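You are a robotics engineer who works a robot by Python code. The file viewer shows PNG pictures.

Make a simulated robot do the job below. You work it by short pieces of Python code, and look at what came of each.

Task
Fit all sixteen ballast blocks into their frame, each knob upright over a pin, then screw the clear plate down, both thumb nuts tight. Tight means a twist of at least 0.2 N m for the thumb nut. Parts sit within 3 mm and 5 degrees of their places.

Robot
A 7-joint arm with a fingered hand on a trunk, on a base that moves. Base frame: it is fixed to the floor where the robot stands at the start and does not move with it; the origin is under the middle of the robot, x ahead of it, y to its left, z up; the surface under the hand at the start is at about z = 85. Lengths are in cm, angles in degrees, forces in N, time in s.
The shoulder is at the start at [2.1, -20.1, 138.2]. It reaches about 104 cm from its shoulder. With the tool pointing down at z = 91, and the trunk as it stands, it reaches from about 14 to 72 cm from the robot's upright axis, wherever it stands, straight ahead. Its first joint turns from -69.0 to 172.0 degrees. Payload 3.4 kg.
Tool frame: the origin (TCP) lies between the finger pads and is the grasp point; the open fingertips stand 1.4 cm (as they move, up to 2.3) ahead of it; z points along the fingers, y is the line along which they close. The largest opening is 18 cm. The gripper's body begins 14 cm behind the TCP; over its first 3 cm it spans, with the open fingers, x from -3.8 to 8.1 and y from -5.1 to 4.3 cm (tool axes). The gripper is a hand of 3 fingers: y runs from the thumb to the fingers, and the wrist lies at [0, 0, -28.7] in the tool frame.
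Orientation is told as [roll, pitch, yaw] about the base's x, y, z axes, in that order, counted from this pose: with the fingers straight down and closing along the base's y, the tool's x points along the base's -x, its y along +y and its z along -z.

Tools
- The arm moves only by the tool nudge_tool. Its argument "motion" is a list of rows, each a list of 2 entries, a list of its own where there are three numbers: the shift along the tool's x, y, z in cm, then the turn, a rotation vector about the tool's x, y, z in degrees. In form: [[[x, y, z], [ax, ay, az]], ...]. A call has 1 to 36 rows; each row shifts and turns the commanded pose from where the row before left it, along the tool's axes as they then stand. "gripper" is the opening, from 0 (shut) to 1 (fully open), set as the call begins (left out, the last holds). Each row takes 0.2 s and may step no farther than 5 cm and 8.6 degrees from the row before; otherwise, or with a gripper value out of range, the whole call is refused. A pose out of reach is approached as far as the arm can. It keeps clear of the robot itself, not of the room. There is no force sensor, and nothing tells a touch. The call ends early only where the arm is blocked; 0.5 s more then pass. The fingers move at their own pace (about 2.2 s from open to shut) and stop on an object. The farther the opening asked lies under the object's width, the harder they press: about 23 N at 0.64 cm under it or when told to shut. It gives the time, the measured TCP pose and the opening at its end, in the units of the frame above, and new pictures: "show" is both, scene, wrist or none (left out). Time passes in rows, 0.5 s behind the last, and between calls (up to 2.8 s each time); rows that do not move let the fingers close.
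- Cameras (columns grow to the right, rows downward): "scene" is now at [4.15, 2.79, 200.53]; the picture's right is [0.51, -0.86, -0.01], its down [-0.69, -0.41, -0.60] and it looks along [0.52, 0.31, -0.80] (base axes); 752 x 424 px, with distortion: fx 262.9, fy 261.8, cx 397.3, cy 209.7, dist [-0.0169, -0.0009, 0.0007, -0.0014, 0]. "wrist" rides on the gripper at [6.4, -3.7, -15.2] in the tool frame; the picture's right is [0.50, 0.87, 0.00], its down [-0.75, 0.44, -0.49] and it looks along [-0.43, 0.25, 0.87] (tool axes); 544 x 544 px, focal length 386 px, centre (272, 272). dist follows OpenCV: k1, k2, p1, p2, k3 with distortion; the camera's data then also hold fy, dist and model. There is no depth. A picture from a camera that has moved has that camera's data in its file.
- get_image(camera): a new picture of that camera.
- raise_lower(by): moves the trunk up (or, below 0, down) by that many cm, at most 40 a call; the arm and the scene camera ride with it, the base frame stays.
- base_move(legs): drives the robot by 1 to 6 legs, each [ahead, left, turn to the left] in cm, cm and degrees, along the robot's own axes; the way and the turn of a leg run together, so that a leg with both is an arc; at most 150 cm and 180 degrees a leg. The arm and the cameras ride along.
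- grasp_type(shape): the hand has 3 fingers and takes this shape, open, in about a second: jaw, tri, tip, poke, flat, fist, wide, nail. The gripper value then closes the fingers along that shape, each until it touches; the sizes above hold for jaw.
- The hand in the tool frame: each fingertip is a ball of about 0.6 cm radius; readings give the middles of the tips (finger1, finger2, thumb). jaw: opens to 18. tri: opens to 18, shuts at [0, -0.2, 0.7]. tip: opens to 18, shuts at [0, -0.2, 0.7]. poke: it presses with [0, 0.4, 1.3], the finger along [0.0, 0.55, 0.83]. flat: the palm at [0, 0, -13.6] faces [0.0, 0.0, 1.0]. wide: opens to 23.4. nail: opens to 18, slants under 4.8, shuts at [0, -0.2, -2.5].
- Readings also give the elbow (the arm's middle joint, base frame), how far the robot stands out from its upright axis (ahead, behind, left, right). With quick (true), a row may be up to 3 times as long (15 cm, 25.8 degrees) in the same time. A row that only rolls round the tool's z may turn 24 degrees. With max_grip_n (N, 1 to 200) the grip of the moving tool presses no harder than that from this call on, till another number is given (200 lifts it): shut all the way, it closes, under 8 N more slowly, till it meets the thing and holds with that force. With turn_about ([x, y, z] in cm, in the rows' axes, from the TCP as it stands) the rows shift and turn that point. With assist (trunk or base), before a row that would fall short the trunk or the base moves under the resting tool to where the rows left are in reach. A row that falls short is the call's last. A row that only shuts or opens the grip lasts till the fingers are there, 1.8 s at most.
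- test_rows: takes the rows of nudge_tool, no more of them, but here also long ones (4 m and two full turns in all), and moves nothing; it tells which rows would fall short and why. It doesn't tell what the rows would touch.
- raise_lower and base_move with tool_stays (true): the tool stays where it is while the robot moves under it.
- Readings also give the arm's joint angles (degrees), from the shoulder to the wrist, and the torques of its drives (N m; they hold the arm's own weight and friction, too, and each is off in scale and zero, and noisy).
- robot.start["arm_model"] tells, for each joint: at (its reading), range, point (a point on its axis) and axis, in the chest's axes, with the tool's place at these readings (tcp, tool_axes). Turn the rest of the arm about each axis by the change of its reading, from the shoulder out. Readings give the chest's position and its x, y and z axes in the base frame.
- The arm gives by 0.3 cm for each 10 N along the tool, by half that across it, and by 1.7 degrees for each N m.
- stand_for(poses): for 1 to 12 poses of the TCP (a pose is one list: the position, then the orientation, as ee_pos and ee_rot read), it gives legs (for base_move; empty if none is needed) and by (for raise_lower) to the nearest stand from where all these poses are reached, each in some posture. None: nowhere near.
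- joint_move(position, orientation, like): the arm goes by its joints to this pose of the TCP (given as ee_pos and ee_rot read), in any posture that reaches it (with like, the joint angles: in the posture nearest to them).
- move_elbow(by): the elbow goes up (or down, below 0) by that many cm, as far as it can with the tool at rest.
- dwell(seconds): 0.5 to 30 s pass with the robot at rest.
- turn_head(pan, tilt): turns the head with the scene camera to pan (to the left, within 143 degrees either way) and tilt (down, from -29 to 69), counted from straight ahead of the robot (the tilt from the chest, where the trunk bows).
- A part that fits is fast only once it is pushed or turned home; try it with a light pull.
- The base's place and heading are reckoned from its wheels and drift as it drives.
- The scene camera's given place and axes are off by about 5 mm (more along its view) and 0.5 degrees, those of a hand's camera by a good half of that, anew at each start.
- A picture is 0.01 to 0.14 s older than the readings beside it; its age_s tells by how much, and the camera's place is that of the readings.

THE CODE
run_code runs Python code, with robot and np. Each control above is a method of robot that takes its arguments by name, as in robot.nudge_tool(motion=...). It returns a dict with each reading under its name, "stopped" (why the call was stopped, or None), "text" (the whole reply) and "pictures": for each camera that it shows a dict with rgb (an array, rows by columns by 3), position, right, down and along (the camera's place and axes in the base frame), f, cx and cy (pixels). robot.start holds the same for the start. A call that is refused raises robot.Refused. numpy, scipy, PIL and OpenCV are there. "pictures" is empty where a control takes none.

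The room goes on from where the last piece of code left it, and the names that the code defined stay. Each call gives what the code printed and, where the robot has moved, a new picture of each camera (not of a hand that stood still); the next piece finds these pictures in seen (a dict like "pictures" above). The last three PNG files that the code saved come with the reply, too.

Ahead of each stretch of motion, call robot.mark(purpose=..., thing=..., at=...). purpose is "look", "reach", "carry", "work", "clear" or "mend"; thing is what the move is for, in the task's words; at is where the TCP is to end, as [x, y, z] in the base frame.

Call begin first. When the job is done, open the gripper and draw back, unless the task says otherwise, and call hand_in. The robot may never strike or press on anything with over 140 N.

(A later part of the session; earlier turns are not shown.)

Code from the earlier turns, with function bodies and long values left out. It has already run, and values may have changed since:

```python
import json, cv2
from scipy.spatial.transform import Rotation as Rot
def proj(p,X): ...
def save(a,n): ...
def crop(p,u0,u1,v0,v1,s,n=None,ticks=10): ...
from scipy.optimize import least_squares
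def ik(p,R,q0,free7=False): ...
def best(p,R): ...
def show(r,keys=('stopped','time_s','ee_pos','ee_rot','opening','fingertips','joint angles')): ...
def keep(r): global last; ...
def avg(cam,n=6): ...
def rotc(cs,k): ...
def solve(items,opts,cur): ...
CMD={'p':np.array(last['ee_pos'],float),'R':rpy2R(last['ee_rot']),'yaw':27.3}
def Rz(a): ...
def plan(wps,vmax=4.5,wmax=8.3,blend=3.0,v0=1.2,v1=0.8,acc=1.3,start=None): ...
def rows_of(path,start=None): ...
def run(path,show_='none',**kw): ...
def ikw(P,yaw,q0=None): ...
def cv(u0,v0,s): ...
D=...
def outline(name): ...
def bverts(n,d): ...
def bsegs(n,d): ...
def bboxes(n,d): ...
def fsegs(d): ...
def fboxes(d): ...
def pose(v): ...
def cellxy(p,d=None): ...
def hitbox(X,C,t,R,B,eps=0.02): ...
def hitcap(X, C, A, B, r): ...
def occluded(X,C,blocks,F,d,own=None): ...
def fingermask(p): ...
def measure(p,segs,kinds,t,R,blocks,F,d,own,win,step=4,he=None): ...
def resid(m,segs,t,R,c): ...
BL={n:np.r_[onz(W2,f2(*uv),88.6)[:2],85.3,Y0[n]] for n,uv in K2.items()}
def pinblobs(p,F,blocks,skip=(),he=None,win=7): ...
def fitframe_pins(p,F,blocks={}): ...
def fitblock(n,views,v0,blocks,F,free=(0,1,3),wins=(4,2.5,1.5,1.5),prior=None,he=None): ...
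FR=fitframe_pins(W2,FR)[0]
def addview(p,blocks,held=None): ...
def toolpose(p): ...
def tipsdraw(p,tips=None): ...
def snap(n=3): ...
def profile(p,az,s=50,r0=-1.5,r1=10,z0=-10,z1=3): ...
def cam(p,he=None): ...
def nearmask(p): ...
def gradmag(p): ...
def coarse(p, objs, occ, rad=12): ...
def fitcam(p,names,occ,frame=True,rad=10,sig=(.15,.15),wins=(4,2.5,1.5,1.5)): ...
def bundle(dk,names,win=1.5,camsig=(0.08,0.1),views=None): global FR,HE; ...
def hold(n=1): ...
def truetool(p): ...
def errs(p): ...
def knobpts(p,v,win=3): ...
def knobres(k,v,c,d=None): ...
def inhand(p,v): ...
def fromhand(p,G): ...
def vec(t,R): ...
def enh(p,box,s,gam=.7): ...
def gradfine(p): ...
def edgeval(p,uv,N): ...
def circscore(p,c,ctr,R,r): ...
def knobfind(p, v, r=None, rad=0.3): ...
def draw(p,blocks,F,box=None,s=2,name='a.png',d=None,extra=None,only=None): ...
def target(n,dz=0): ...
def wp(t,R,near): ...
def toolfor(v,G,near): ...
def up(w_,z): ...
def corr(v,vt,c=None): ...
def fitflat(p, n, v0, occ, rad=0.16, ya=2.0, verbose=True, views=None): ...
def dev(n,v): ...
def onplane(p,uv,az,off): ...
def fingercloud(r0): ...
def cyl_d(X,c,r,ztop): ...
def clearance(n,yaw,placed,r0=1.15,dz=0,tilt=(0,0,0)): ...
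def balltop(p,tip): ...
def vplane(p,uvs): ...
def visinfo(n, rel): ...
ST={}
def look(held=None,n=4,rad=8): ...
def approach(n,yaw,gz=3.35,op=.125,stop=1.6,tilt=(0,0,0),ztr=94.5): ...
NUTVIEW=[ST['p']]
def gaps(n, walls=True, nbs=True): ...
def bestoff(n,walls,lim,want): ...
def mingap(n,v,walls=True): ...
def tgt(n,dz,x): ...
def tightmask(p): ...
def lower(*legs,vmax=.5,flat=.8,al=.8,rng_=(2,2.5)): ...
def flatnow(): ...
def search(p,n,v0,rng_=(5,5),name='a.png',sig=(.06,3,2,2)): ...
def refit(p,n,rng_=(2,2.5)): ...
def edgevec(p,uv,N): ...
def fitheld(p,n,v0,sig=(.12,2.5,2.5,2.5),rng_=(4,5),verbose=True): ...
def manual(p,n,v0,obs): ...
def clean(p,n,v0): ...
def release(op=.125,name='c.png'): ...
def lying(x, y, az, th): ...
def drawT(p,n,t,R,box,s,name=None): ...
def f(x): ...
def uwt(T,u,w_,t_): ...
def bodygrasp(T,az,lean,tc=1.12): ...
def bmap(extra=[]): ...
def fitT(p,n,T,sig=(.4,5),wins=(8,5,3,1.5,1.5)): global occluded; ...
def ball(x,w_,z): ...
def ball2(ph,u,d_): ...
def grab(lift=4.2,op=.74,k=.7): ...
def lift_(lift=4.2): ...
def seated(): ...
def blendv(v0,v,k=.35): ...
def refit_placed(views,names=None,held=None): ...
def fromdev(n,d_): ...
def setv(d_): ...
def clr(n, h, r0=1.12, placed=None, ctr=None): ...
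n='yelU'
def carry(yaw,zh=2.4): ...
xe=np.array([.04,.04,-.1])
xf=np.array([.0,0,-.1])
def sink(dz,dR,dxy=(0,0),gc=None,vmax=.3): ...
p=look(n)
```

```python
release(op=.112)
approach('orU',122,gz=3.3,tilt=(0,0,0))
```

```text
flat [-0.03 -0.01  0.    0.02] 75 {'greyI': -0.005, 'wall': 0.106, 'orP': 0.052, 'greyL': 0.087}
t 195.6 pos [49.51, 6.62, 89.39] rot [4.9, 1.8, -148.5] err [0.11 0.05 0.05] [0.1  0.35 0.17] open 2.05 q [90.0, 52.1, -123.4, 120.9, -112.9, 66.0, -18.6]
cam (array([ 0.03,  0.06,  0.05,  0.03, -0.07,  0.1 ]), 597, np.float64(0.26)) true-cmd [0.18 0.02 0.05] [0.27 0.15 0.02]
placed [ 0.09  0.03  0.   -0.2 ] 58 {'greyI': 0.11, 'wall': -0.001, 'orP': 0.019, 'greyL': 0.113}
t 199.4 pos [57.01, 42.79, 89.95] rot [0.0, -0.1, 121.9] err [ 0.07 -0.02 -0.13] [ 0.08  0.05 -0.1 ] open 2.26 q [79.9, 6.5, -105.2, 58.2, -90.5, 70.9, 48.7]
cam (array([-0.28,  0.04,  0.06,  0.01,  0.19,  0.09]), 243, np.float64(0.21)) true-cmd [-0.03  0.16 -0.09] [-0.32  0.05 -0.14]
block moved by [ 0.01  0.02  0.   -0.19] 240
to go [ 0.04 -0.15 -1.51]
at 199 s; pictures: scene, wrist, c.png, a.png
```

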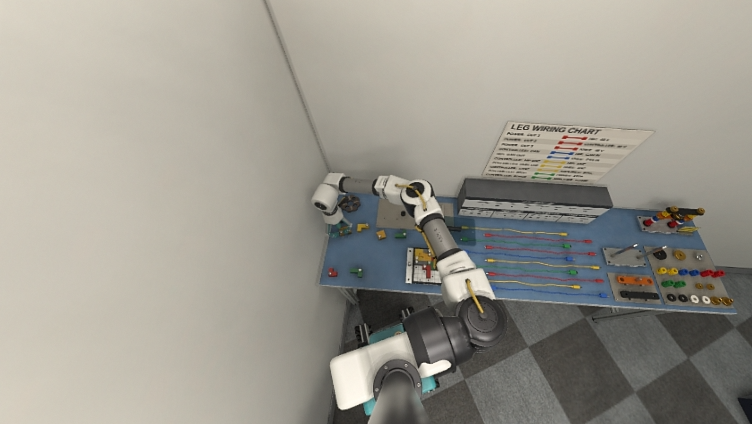

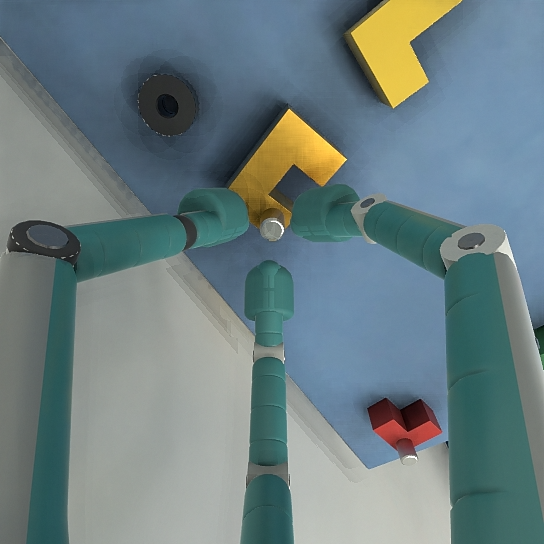

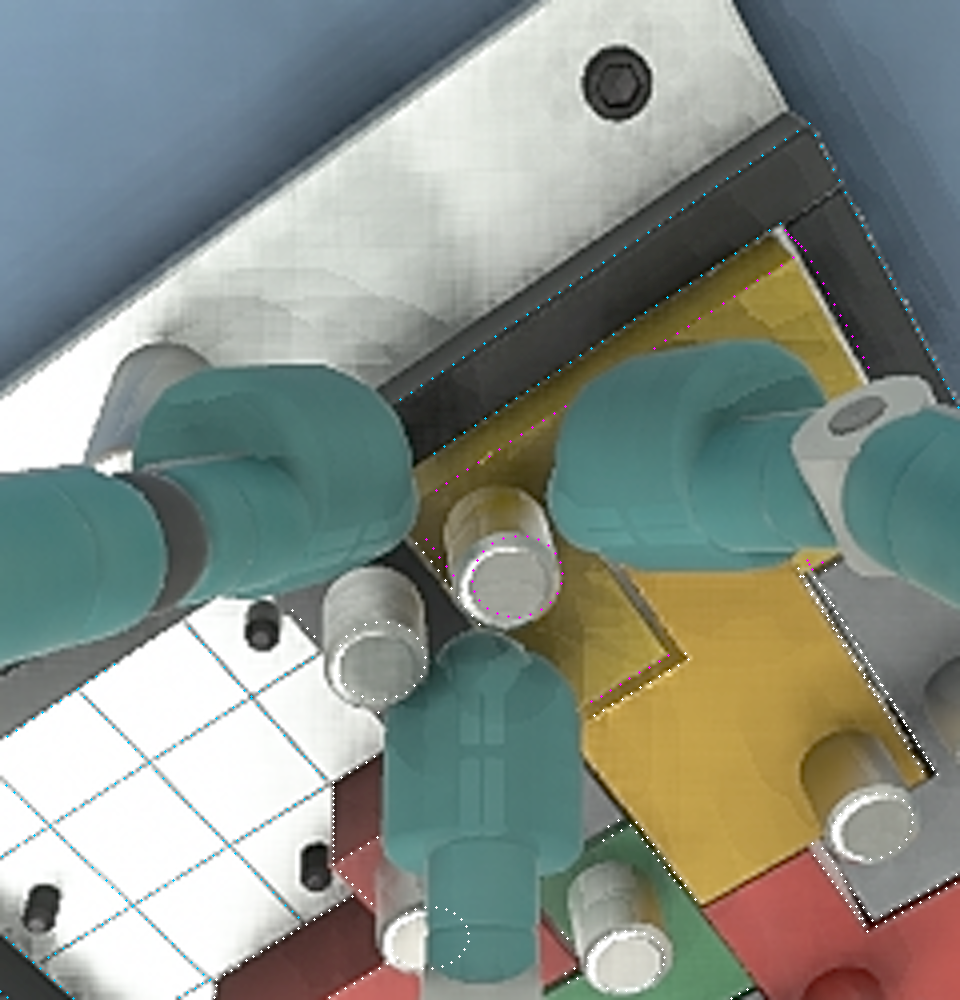

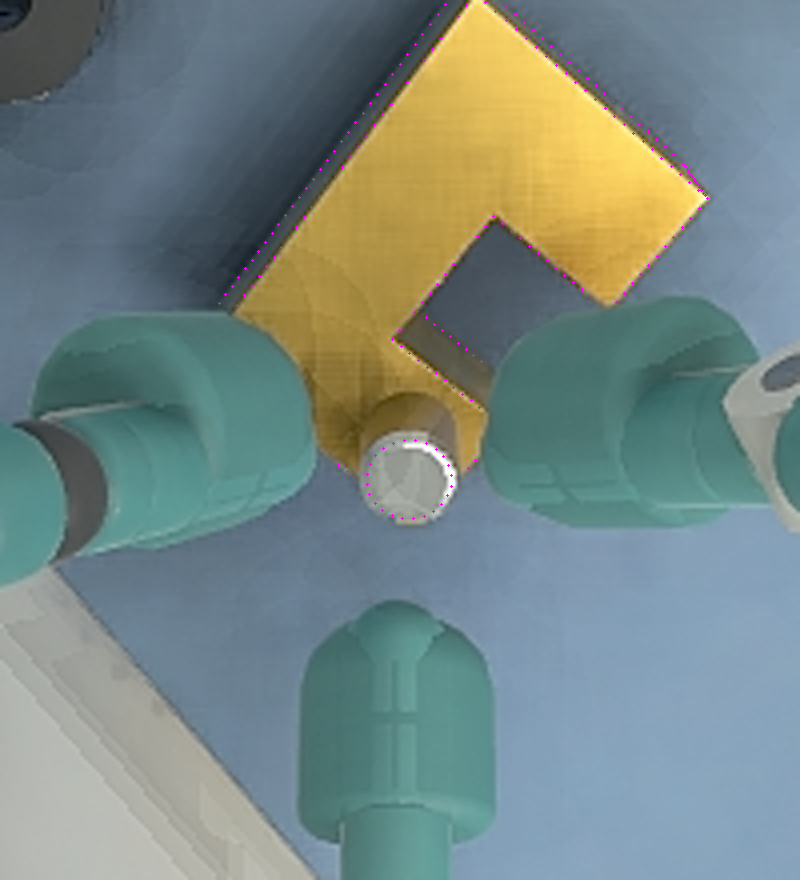

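```python
BL['yelU']=fromdev('yelU',np.array([-.04,0,0,0.0]))[:4]; NUTVIEW.append(ST['p'])
grab(k=.8,op=.68)
```

```text
t 200.6 pos [56.86, 42.75, 88.57] rot [0.0, -0.1, 121.9] err [-0.11  0.05  0.  ] [ 0.08  0.05 -0.1 ] open 2.26 q [78.7, 6.1, -105.5, 57.0, -90.9, 69.9, 48.1]
t 202.0 pos [56.9, 42.74, 88.54] rot [0.0, -0.1, 121.9] err [-0.07  0.04 -0.03] [ 0.08  0.05 -0.1 ] open 1.11 q [78.7, 6.1, -105.5, 56.9, -90.9, 69.9, 48.1]
[[0.91, 0.6, 0.65], [-0.82, 0.53, 0.62], [-0.07, -0.76, 0.58]]
knob top in hand [ 0.14  0.12 -0.01]
t 203.6 pos [56.94, 42.74, 92.77] rot [0.0, -0.2, 121.9] err [-0.03  0.04  0.  ] [ 0.17  0.11 -0.1 ] open 1.12 q [83.0, 7.3, -105.6, 60.6, -88.3, 72.1, 49.5]
[[0.91, 0.6, 0.65], [-0.82, 0.53, 0.62], [-0.07, -0.76, 0.58]]
cam (array([-0.38, -0.02,  0.12, -0.04,  0.39,  0.23]), 138, np.float64(0.14)) true-cmd [ 0.08  0.35 -0.07] [-0.39  0.23 -0.14]
held [56.85 43.   89.13 23.2   1.15  2.36] knob 7.4 [(1073, [0.1, 1.2, 2.4]), (991, [0.0, 2.4, 5.8]), (990, [0.0, 2.4, 5.8]), (982, [-0.2, 3.1, 6.1]), (977, [0.4, 2.6, 5.9])]
grip centre [0.04 0.12 0.77]
at 204 s; pictures: scene, wrist, b.png
```

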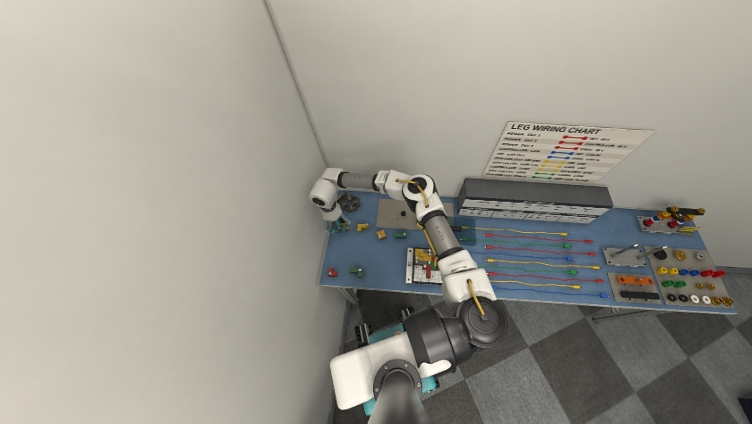

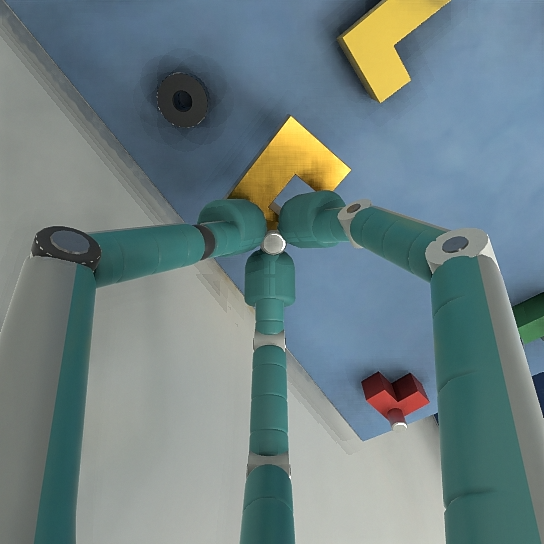

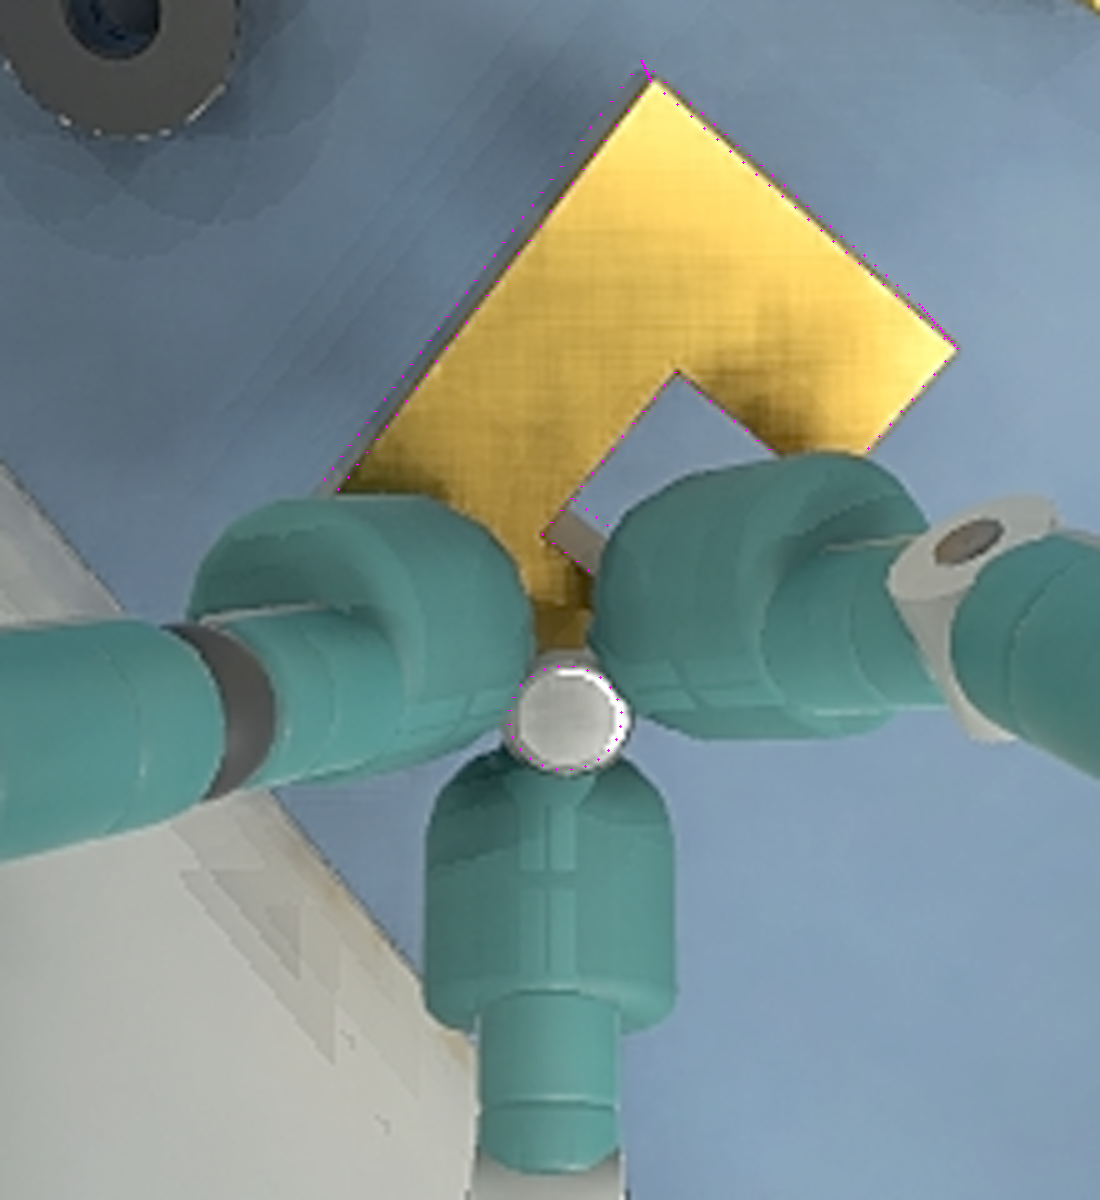

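```python
n='orU'; p=ST['p']; NUTVIEW.append(p); t,R=truetool(p)
Rb=Rot.from_rotvec([2.6,6,0],degrees=True).as_matrix()@Rz(23.1)
v0=np.r_[t+R@np.array([.06,.12,.52])-Rb@[0,0,2.8],23.1,2.6,6]
vh=fitheld(p,n,v0,sig=(.04,2,2,2),rng_=(1,1.25)); G=inhand(p,vh); print(G[0]+G[1]@[0,0,2.8]); 
draw(p,{n:vh},FR,(200,380,100,270),6,'b.png');
```

```text
held [56.76 42.95 89.32 23.51  0.18  4.8 ] knob 7.3 [(1091, [0.4, -2.4, -1.2]), (988, [0.1, -0.2, -0.2]), (988, [0.1, -0.2, -0.2]), (987, [0.4, -0.3, -0.3]), (985, [0.0, 0.3, -0.0])]
[0.06 0.1  0.59]
at 204 s; pictures: b.png
```

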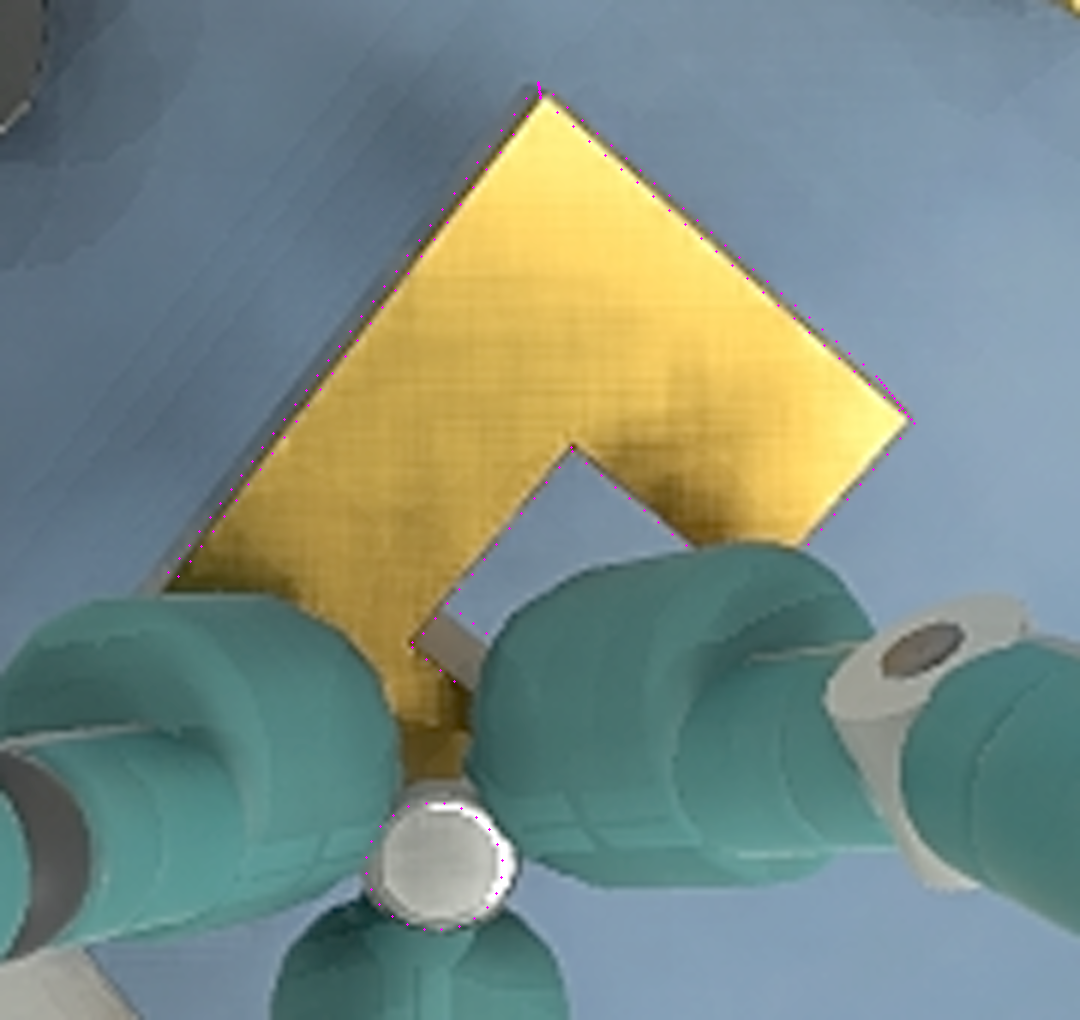

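```python
pp=snap(10); pp['dv']=p['dv']; tightmask(pp)
g=lambda im:(255*(im/255.)**.7).astype(np.uint8)
o=np.hstack([g(crop(pp,220,260,165,205,18,None,5)),g(crop(pp,258,298,165,205,18,None,5))])
o2=np.hstack([g(crop(pp,270,310,105,145,18,None,5)),g(crop(pp,254,294,222,262,18,None,5))])
save(np.vstack([o,o2]),'a.png')
```

```text
at 204 s; pictures: a.png
```

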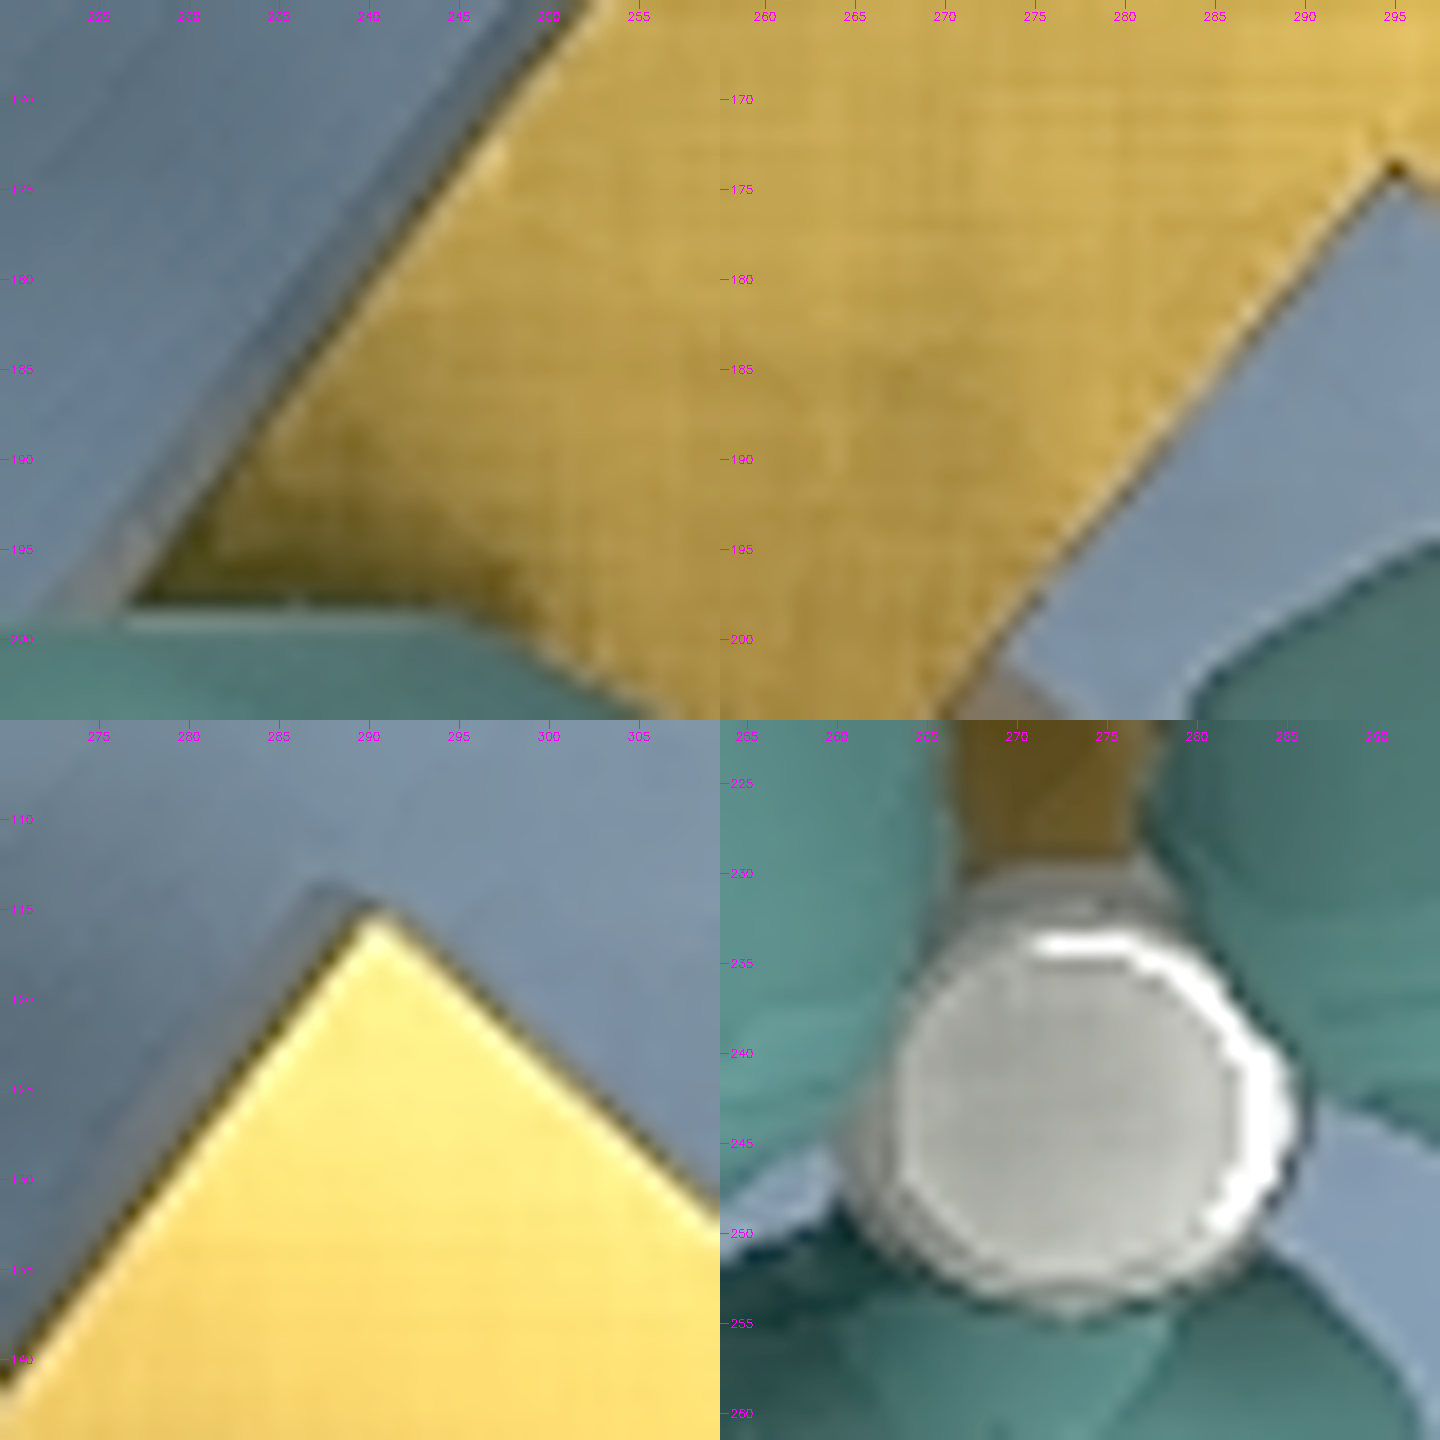

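```python
c=cam(pp); S=bsegs(n,D); t,R=pose(vh)
def near_seg(uv,top_):
    best=None
    for a,b in S:
        if (a[2]>1)==top_ and (b[2]>1)==top_:
            A,B=proj(c,np.array([t+R@a,t+R@b])); d_=B-A; s_=np.clip((uv-A)@d_/(d_@d_),0,1); e=np.linalg.norm(A+s_*d_-uv)
            if best is None or e<best[0]: best=(e,a,b)
    return best[1:]
c6=cv(200,100,6)
obs=[((247.3,165),0),((222.2,198.3),0),((284,117.6),0),((273.6,201),0),((278,204.5),0),((251.8,165),1),((226.4,198),1),((270,141),1),((309.5,131.3),1),((300,123),1),((294,175),1),((273.2,200),1),(c6(690,543),1),(c6(860,482),1),(c6(890,398),1),(c6(440,668),1)]
ob=[(np.array(u,float),)+near_seg(np.array(u,float),bool(k)) for u,k in obs]
def f(v):
    t,R=pose(v); r=[]
    for u,a,b in ob:
        A,B=proj(c,np.array([t+R@a,t+R@b])); d_=(B-A)/np.linalg.norm(B-A); r.append(d_[0]*(u-A)[1]-d_[1]*(u-A)[0])
    r+=list(proj(c,t+R@[0,0,3.36])-[273.6,243.8]); G=inhand(pp,v); r.append(((G[0]+G[1]@[0,0,2.8])[2]-.52)/.08*.3); return np.array(r)
o=least_squares(f,vh); print(o.x,o.fun.round(1)); vh=o.x; G=inhand(pp,vh); print(G[0]+G[1]@[0,0,2.8])
draw(pp,{n:vh},FR,(200,380,100,270),6,'b.png');
```

```text
[56.87 43.04 89.42 22.71  3.17  3.69] [ 0.2 -0.2 -0.2  0.1  0.1  0.   0.   0.3  0.1 -0.  -0.2 -0.3  0.1  0.4 -0.2 -0.2 -0.5  0.  -0.1]
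[0.13 0.08 0.49]
at 204 s; pictures: b.png
```

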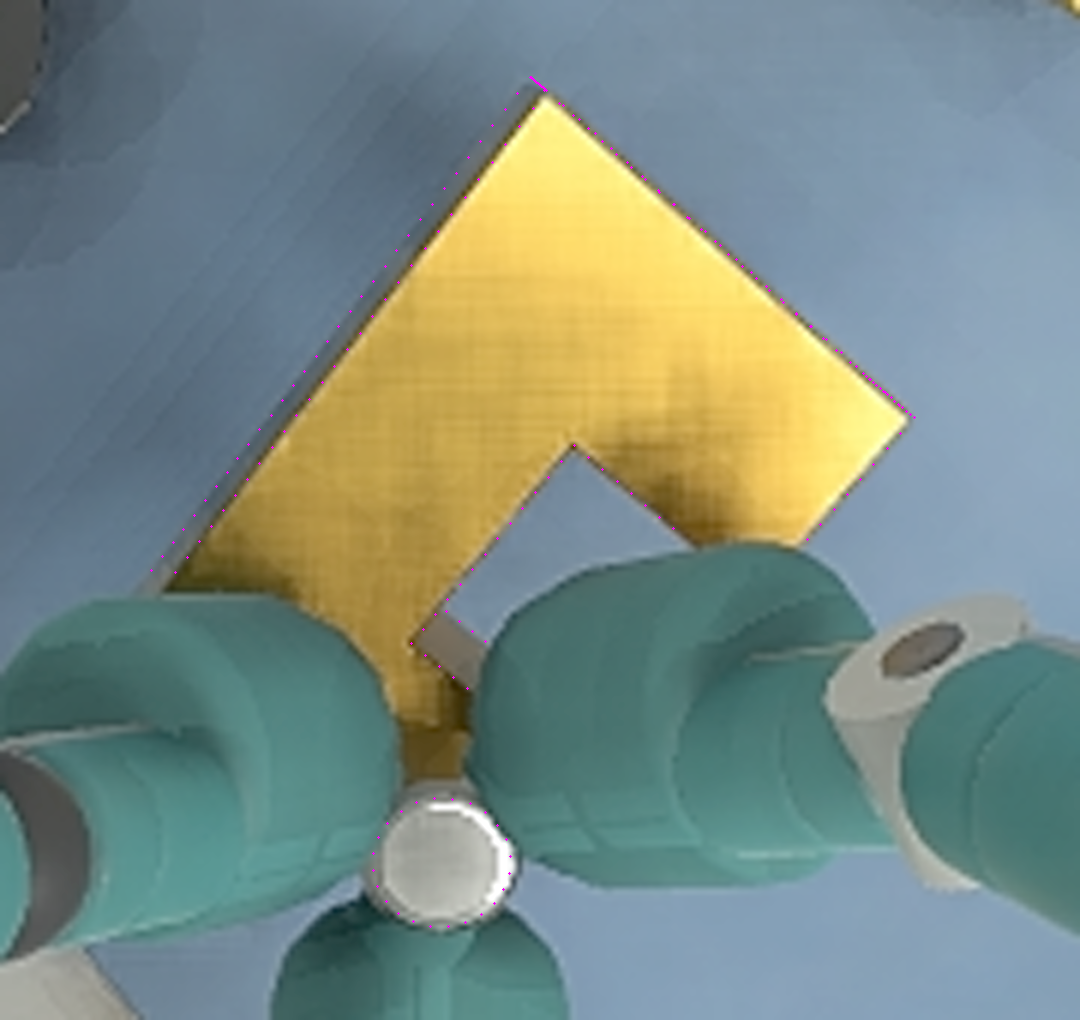

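```python
ST['G']=G0=G; P0=pp
carry(105)
def same(p1,p2,box=(200,380,100,300),s=4,name='b.png'):
    a=crop(p1,*box,s,None,0).astype(float).mean(2); b=crop(p2,*box,s,None,0).astype(float).mean(2)
    ea=cv2.Canny(cv2.GaussianBlur(crop(p1,*box,s,None,0),(0,0),2),10,25); o=crop(p2,*box,s,None,0).copy(); o[ea>0]=(255,0,255); save(o,name)
same(P0,ST['p'],s=5)
```

```text
entry [-0.08 -0.1  -0.09] 0.191 final [-0.03 -0.04 -0.03] 0.131
hand (array([43.21, -1.36, 91.65]), np.float64(103.81516363606906), array([-4.46, -2.18,  0.  ])) finger room 1.89
t 207.7 pos [43.1, -1.21, 91.69] rot [-0.7, 4.8, 103.9] err [-0.11  0.15  0.04] [-0.04  0.36  0.1 ] open 1.1 q [89.7, 66.2, -124.1, 134.8, -117.2, 71.4, 87.9]
[[0.94, 0.49, 0.66], [-0.68, 0.39, 0.61], [-0.06, -0.86, 0.61]]
cam (array([-0.08, -0.16,  0.01, -0.33,  0.14,  0.17]), 823, np.float64(0.36)) true-cmd [-0.02 -0.    0.04] [-0.03  0.68  0.14]
pred [-0.14 -0.1   2.44  0.05 -0.03  0.68]
held [43.13 -1.44 88.41  9.29  3.17  2.1 ] knob 5.5 [(876, [4.5, 3.2, 1.4]), (863, [3.9, 4.3, 1.7]), (848, [4.2, 5.0, 1.7]), (822, [1.5, 4.2, -3.7]), (814, [3.1, 3.6, 0.1])]
dev [-0.13  0.    2.44  4.51  3.17  2.1 ] {'redL': -0.084, 'greenZ': 0.078, 'orV': -0.077} grip centre [0.2  0.03 0.5 ]
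use [-0.13 -0.01  2.44  3.85  2.69  1.89] {'redL': -0.038, 'greenZ': 0.11, 'orV': -0.024}
at 208 s; pictures: scene, wrist, a.png, b.png
```

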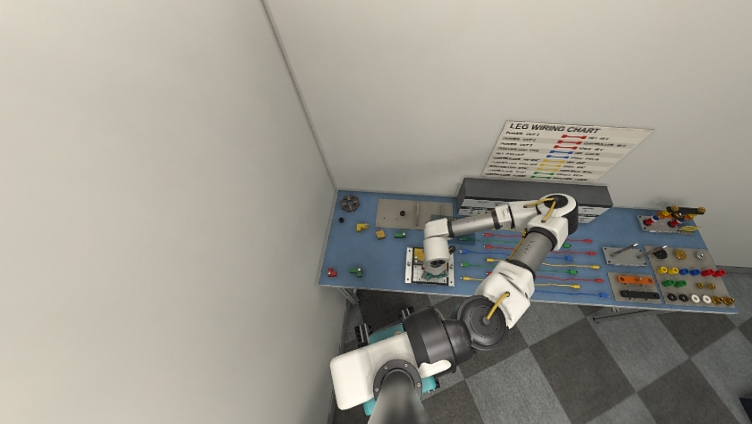

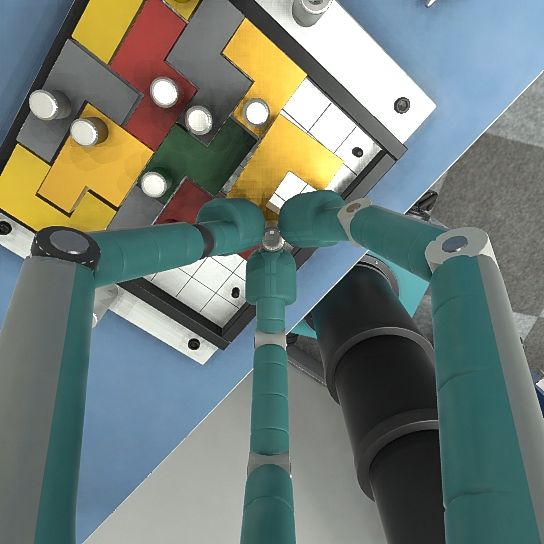

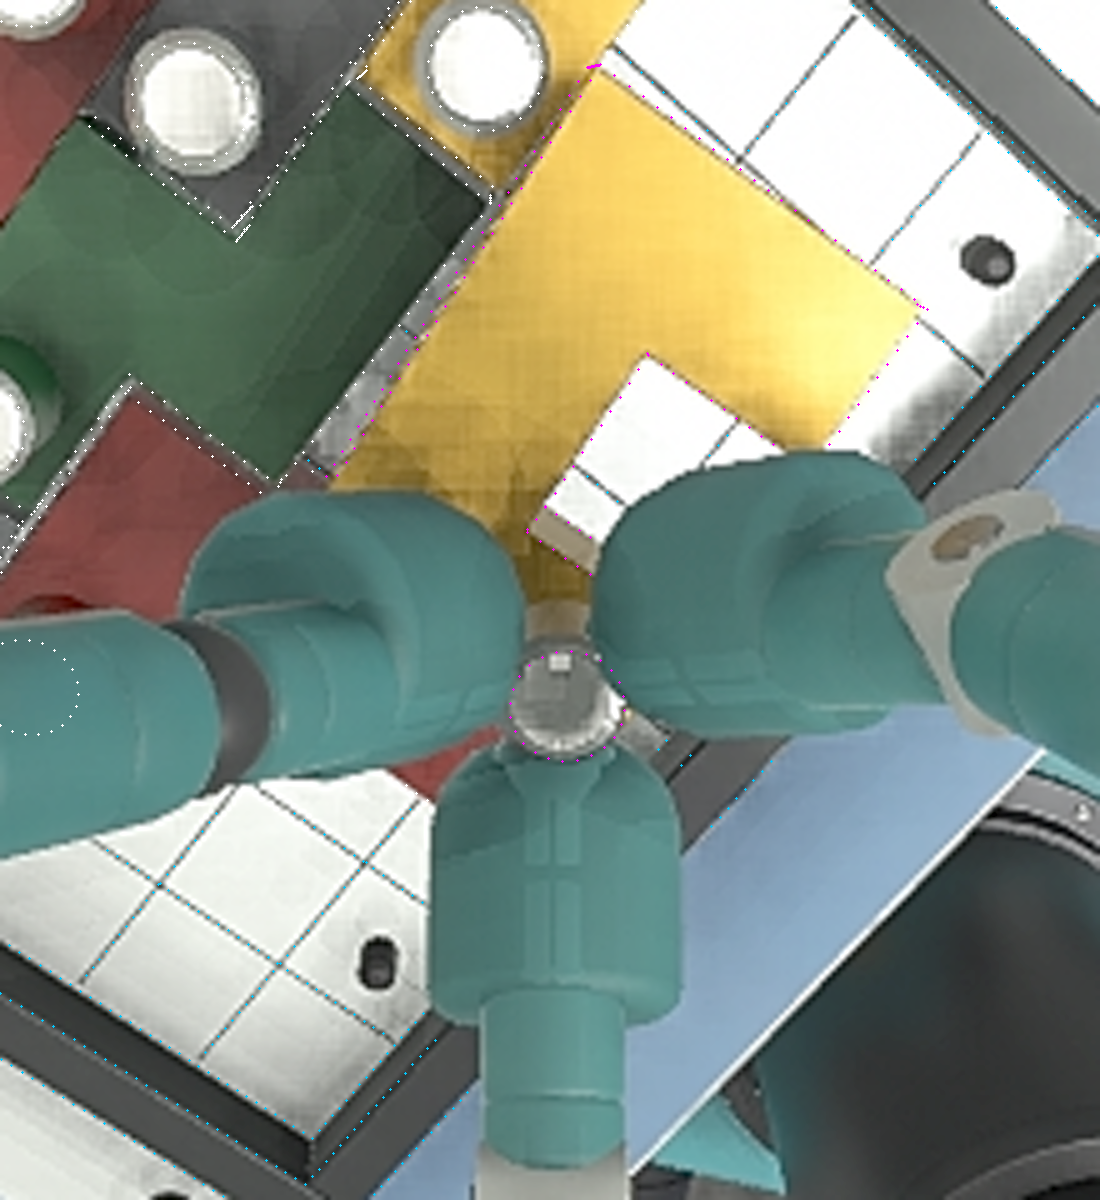

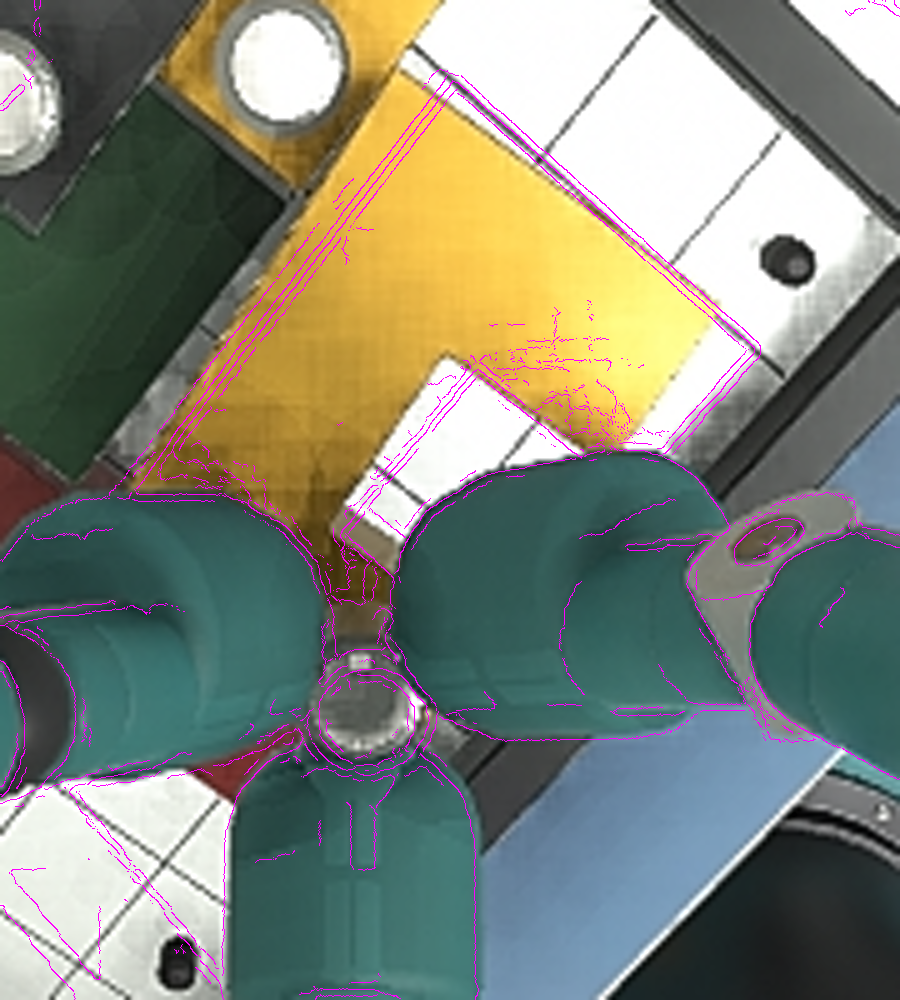

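```python
setv([-.13,0,2.44,4.4,3.0,2.1])
x,x2=ST['x'],ST['x2']
lower((2.3,x),(1.7,x),(.8,x2),al=.7,vmax=.4,flat=1.2)
```

```text
{'redL': -0.076, 'greenZ': 0.084, 'orV': -0.067}
t 209.6 pos [43.37, -1.33, 89.93] rot [-2.3, 8.2, 99.4] err [ 0.16 -0.11 -0.08] [0.05 0.11 0.2 ] open 1.08 q [86.0, 61.1, -123.2, 133.1, -119.9, 74.3, 97.2]
cam (array([-0.23, -0.14, -0.02, -0.16,  0.32,  0.11]), 847, np.float64(0.34)) true-cmd [ 0.09 -0.05  0.01] [-0.14  0.56  0.18]
pred [ 0.08 -0.11  0.78  0.05 -0.16 -0.13]
held [43.31 -1.46 86.75  4.37  1.61  1.21] knob 5.7 [(800, [-0.5, 1.8, 1.3]), (800, [-0.4, 1.8, 1.3]), (800, [-0.5, 1.8, 1.3]), (798, [-0.6, 1.4, 0.2]), (794, [-0.4, 1.4, 2.6])]
dev [ 0.05 -0.03  0.78 -0.4   1.61  1.21] {'redL': 0.108, 'greenZ': 0.086, 'orV': 0.076} grip centre [ 0.2  -0.    0.51]
use [ 0.07 -0.08  0.78 -0.11  0.46  0.34] {'redL': 0.168, 'greenZ': 0.07, 'orV': 0.042}
at 210 s; pictures: scene, wrist, a.png
```

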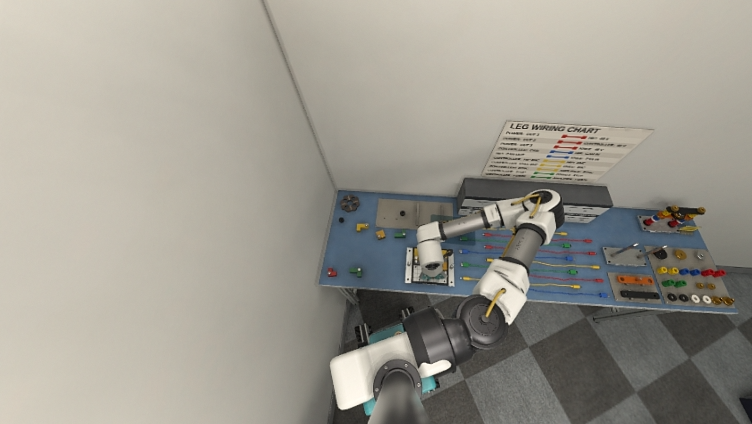

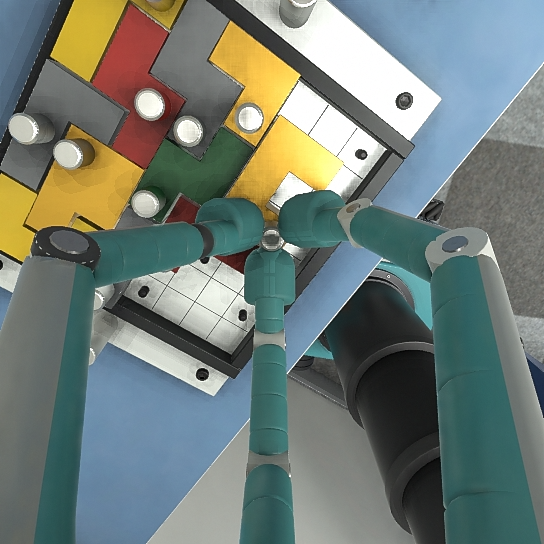

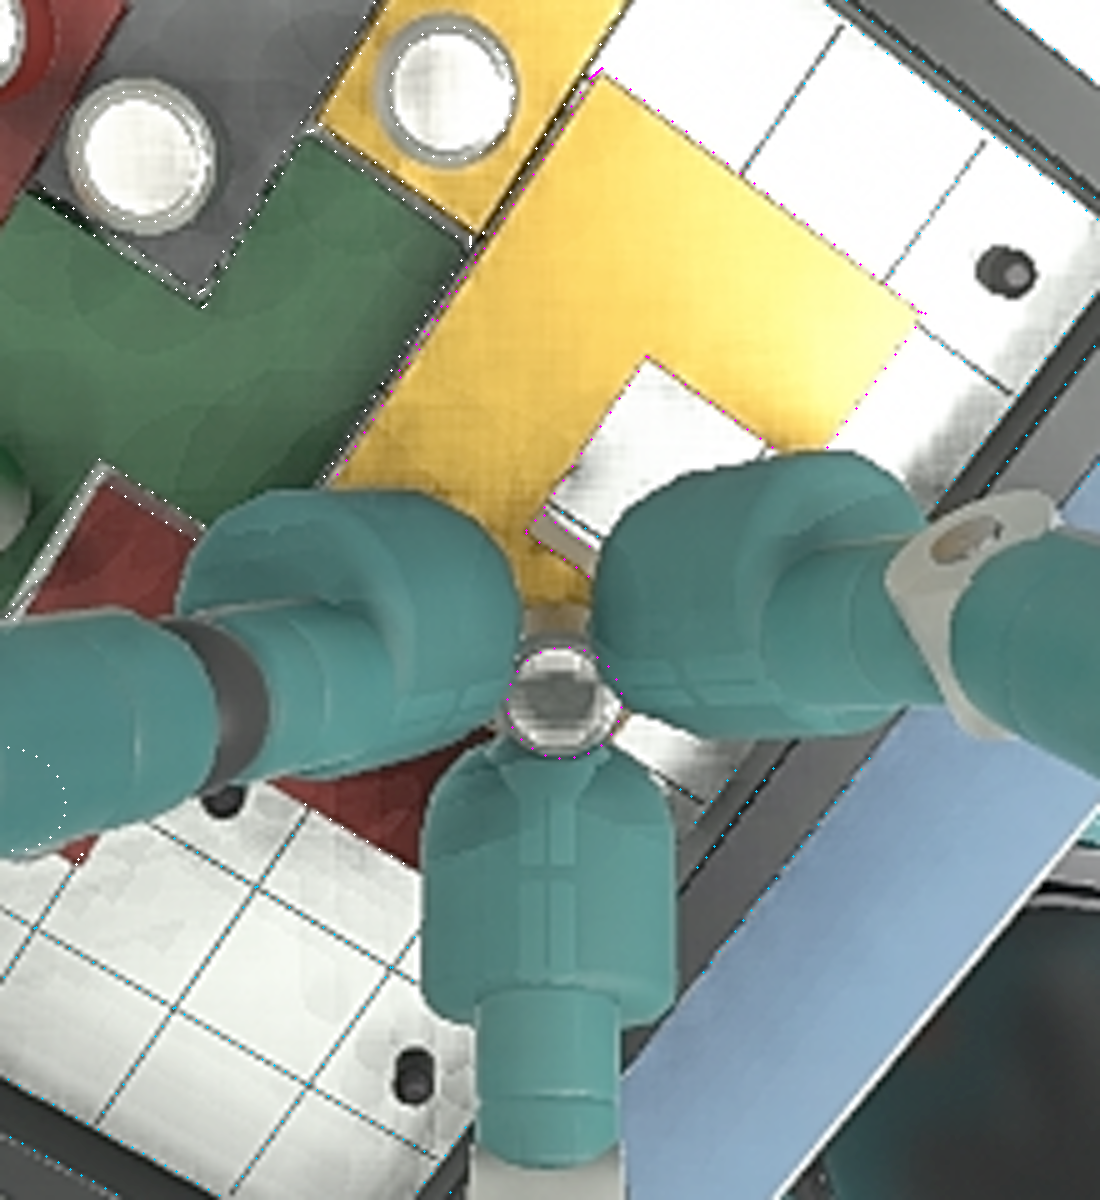

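```python
xf=np.array([.02,0,0])
lower((.55,xf),(.03,xf),al=.9,rng_=(1,1.25)); seated()
```

```text
t 210.6 pos [43.4, -1.05, 89.37] rot [-2.3, 8.2, 99.4] err [0.23 0.1  0.11] [0.05 0.11 0.09] open 1.11 q [85.3, 60.1, -123.8, 132.1, -120.8, 73.4, 97.9]
cam (array([-0.05, -0.04, -0.15, -0.19,  0.16,  0.1 ]), 883, np.float64(0.34)) true-cmd [0.12 0.01 0.1 ] [-0.06  0.3   0.07]
pred [ 0.07  0.06  0.12 -0.11  0.54  0.07]
held [43.38 -1.4  86.11  4.24  0.44 -1.07] knob 4.9 [(769, [-0.4, -0.1, -1.1]), (769, [-0.1, 0.0, -0.7]), (767, [-0.4, -0.6, -0.9]), (767, [-0.3, 0.5, 0.1]), (767, [-0.3, 0.5, 0.1])]
dev [ 0.12  0.03  0.13 -0.53  0.44 -1.07] {'redL': 0.055, 'greenZ': 0.007, 'orV': 0.006} grip centre [0.22 0.02 0.49]
use [ 0.09  0.04  0.13 -0.26  0.51 -0.33] {'redL': 0.039, 'greenZ': 0.043, 'orV': 0.025}
seated
at 211 s; pictures: scene, wrist, a.png
```

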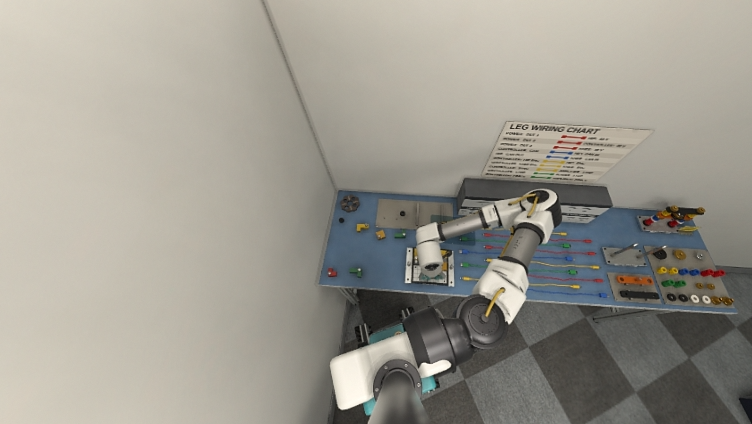

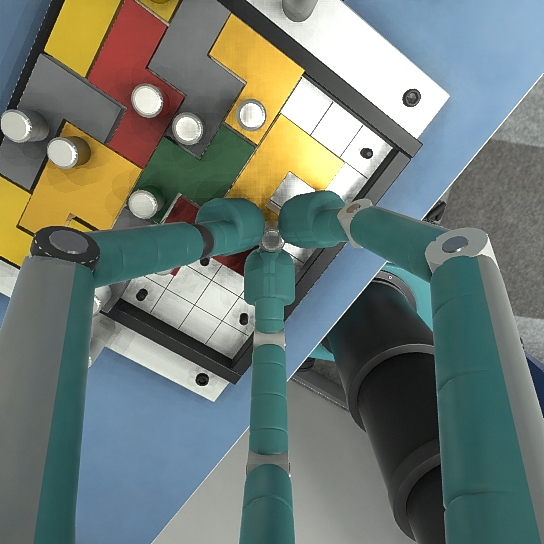

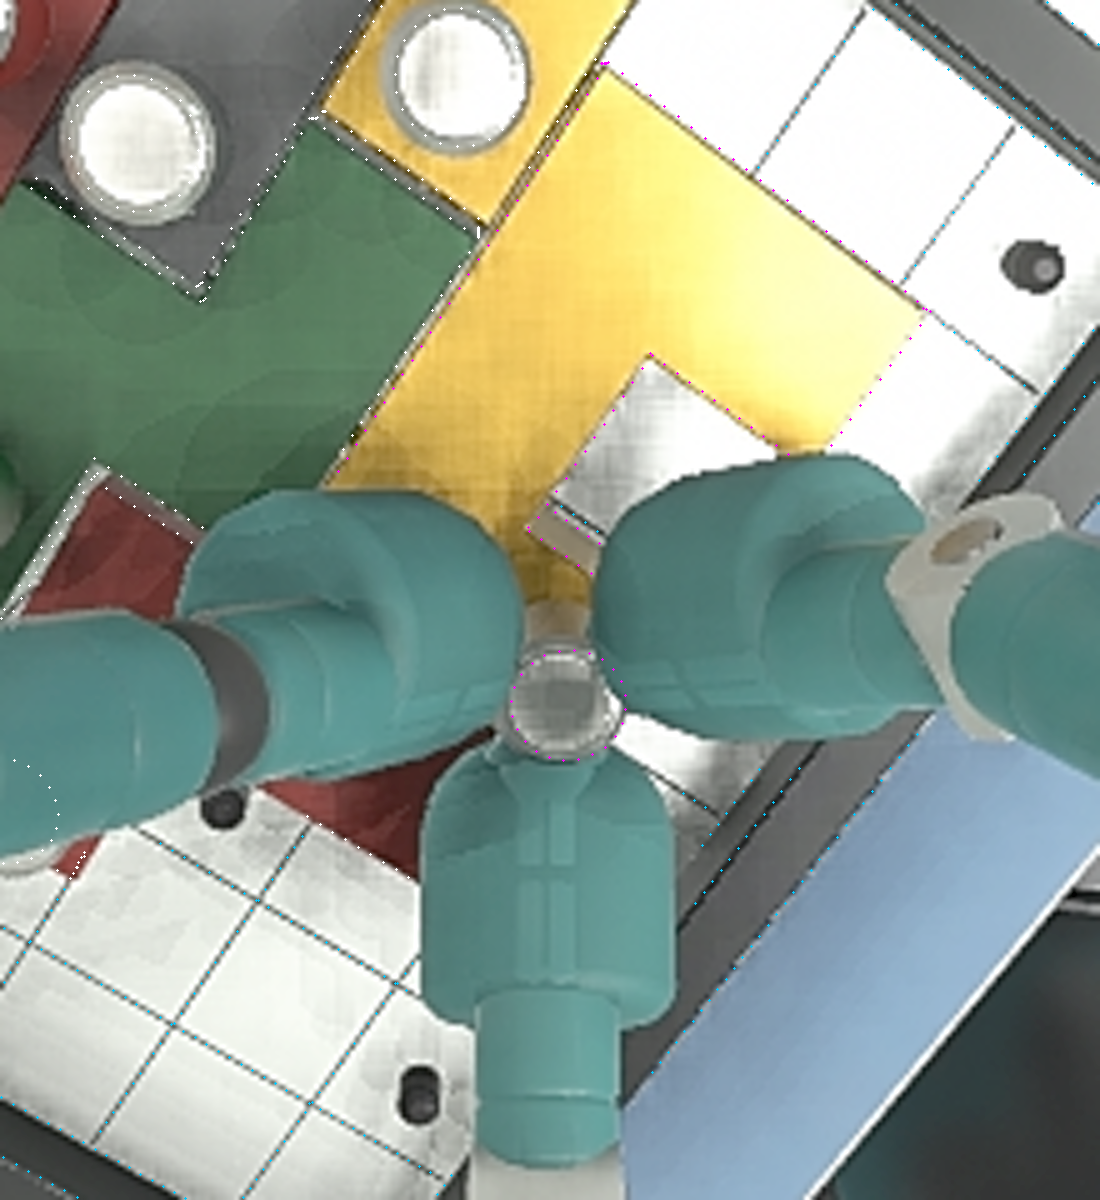

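```python
release(op=.125)
approach('greenL1',190,gz=3.35)
```

```text
flat [ 0.07  0.07  0.   -0.42] 106 {'redL': 0.007, 'greenZ': 0.057, 'orV': 0.049}
t 211.8 pos [43.38, -1.09, 89.33] rot [-2.3, 8.4, 99.4] err [0.21 0.06 0.07] [-0.15  0.07  0.09] open 2.14 q [85.3, 60.1, -123.8, 132.1, -120.9, 73.4, 97.9]
cam (array([-0.1 , -0.07, -0.14, -0.24,  0.27,  0.14]), 871, np.float64(0.35)) true-cmd [ 0.12 -0.03  0.05] [-0.15  0.38  0.06]
placed [ 0.1   0.07  0.   -0.41] 129 {'redL': 0.011, 'greenZ': 0.032, 'orV': 0.024}
t 215.6 pos [60.37, 13.3, 90.17] rot [-0.1, -0.3, -170.1] err [ 0.03 -0.1   0.04] [ 0.05  0.31 -0.1 ] open 2.14 q [89.9, 46.8, -119.2, 97.2, -94.3, 61.1, -20.8]
cam (array([ 0.01, -0.1 , -0.09,  0.04,  0.08,  0.  ]), 524, np.float64(0.34)) true-cmd [ 0.15 -0.    0.06] [-0.06  0.   -0.2 ]
block moved by [ 0.01 -0.01  0.    0.2 ] 206
to go [-0.14 -0.01 -1.66]
at 216 s; pictures: scene, wrist, c.png, a.png
```

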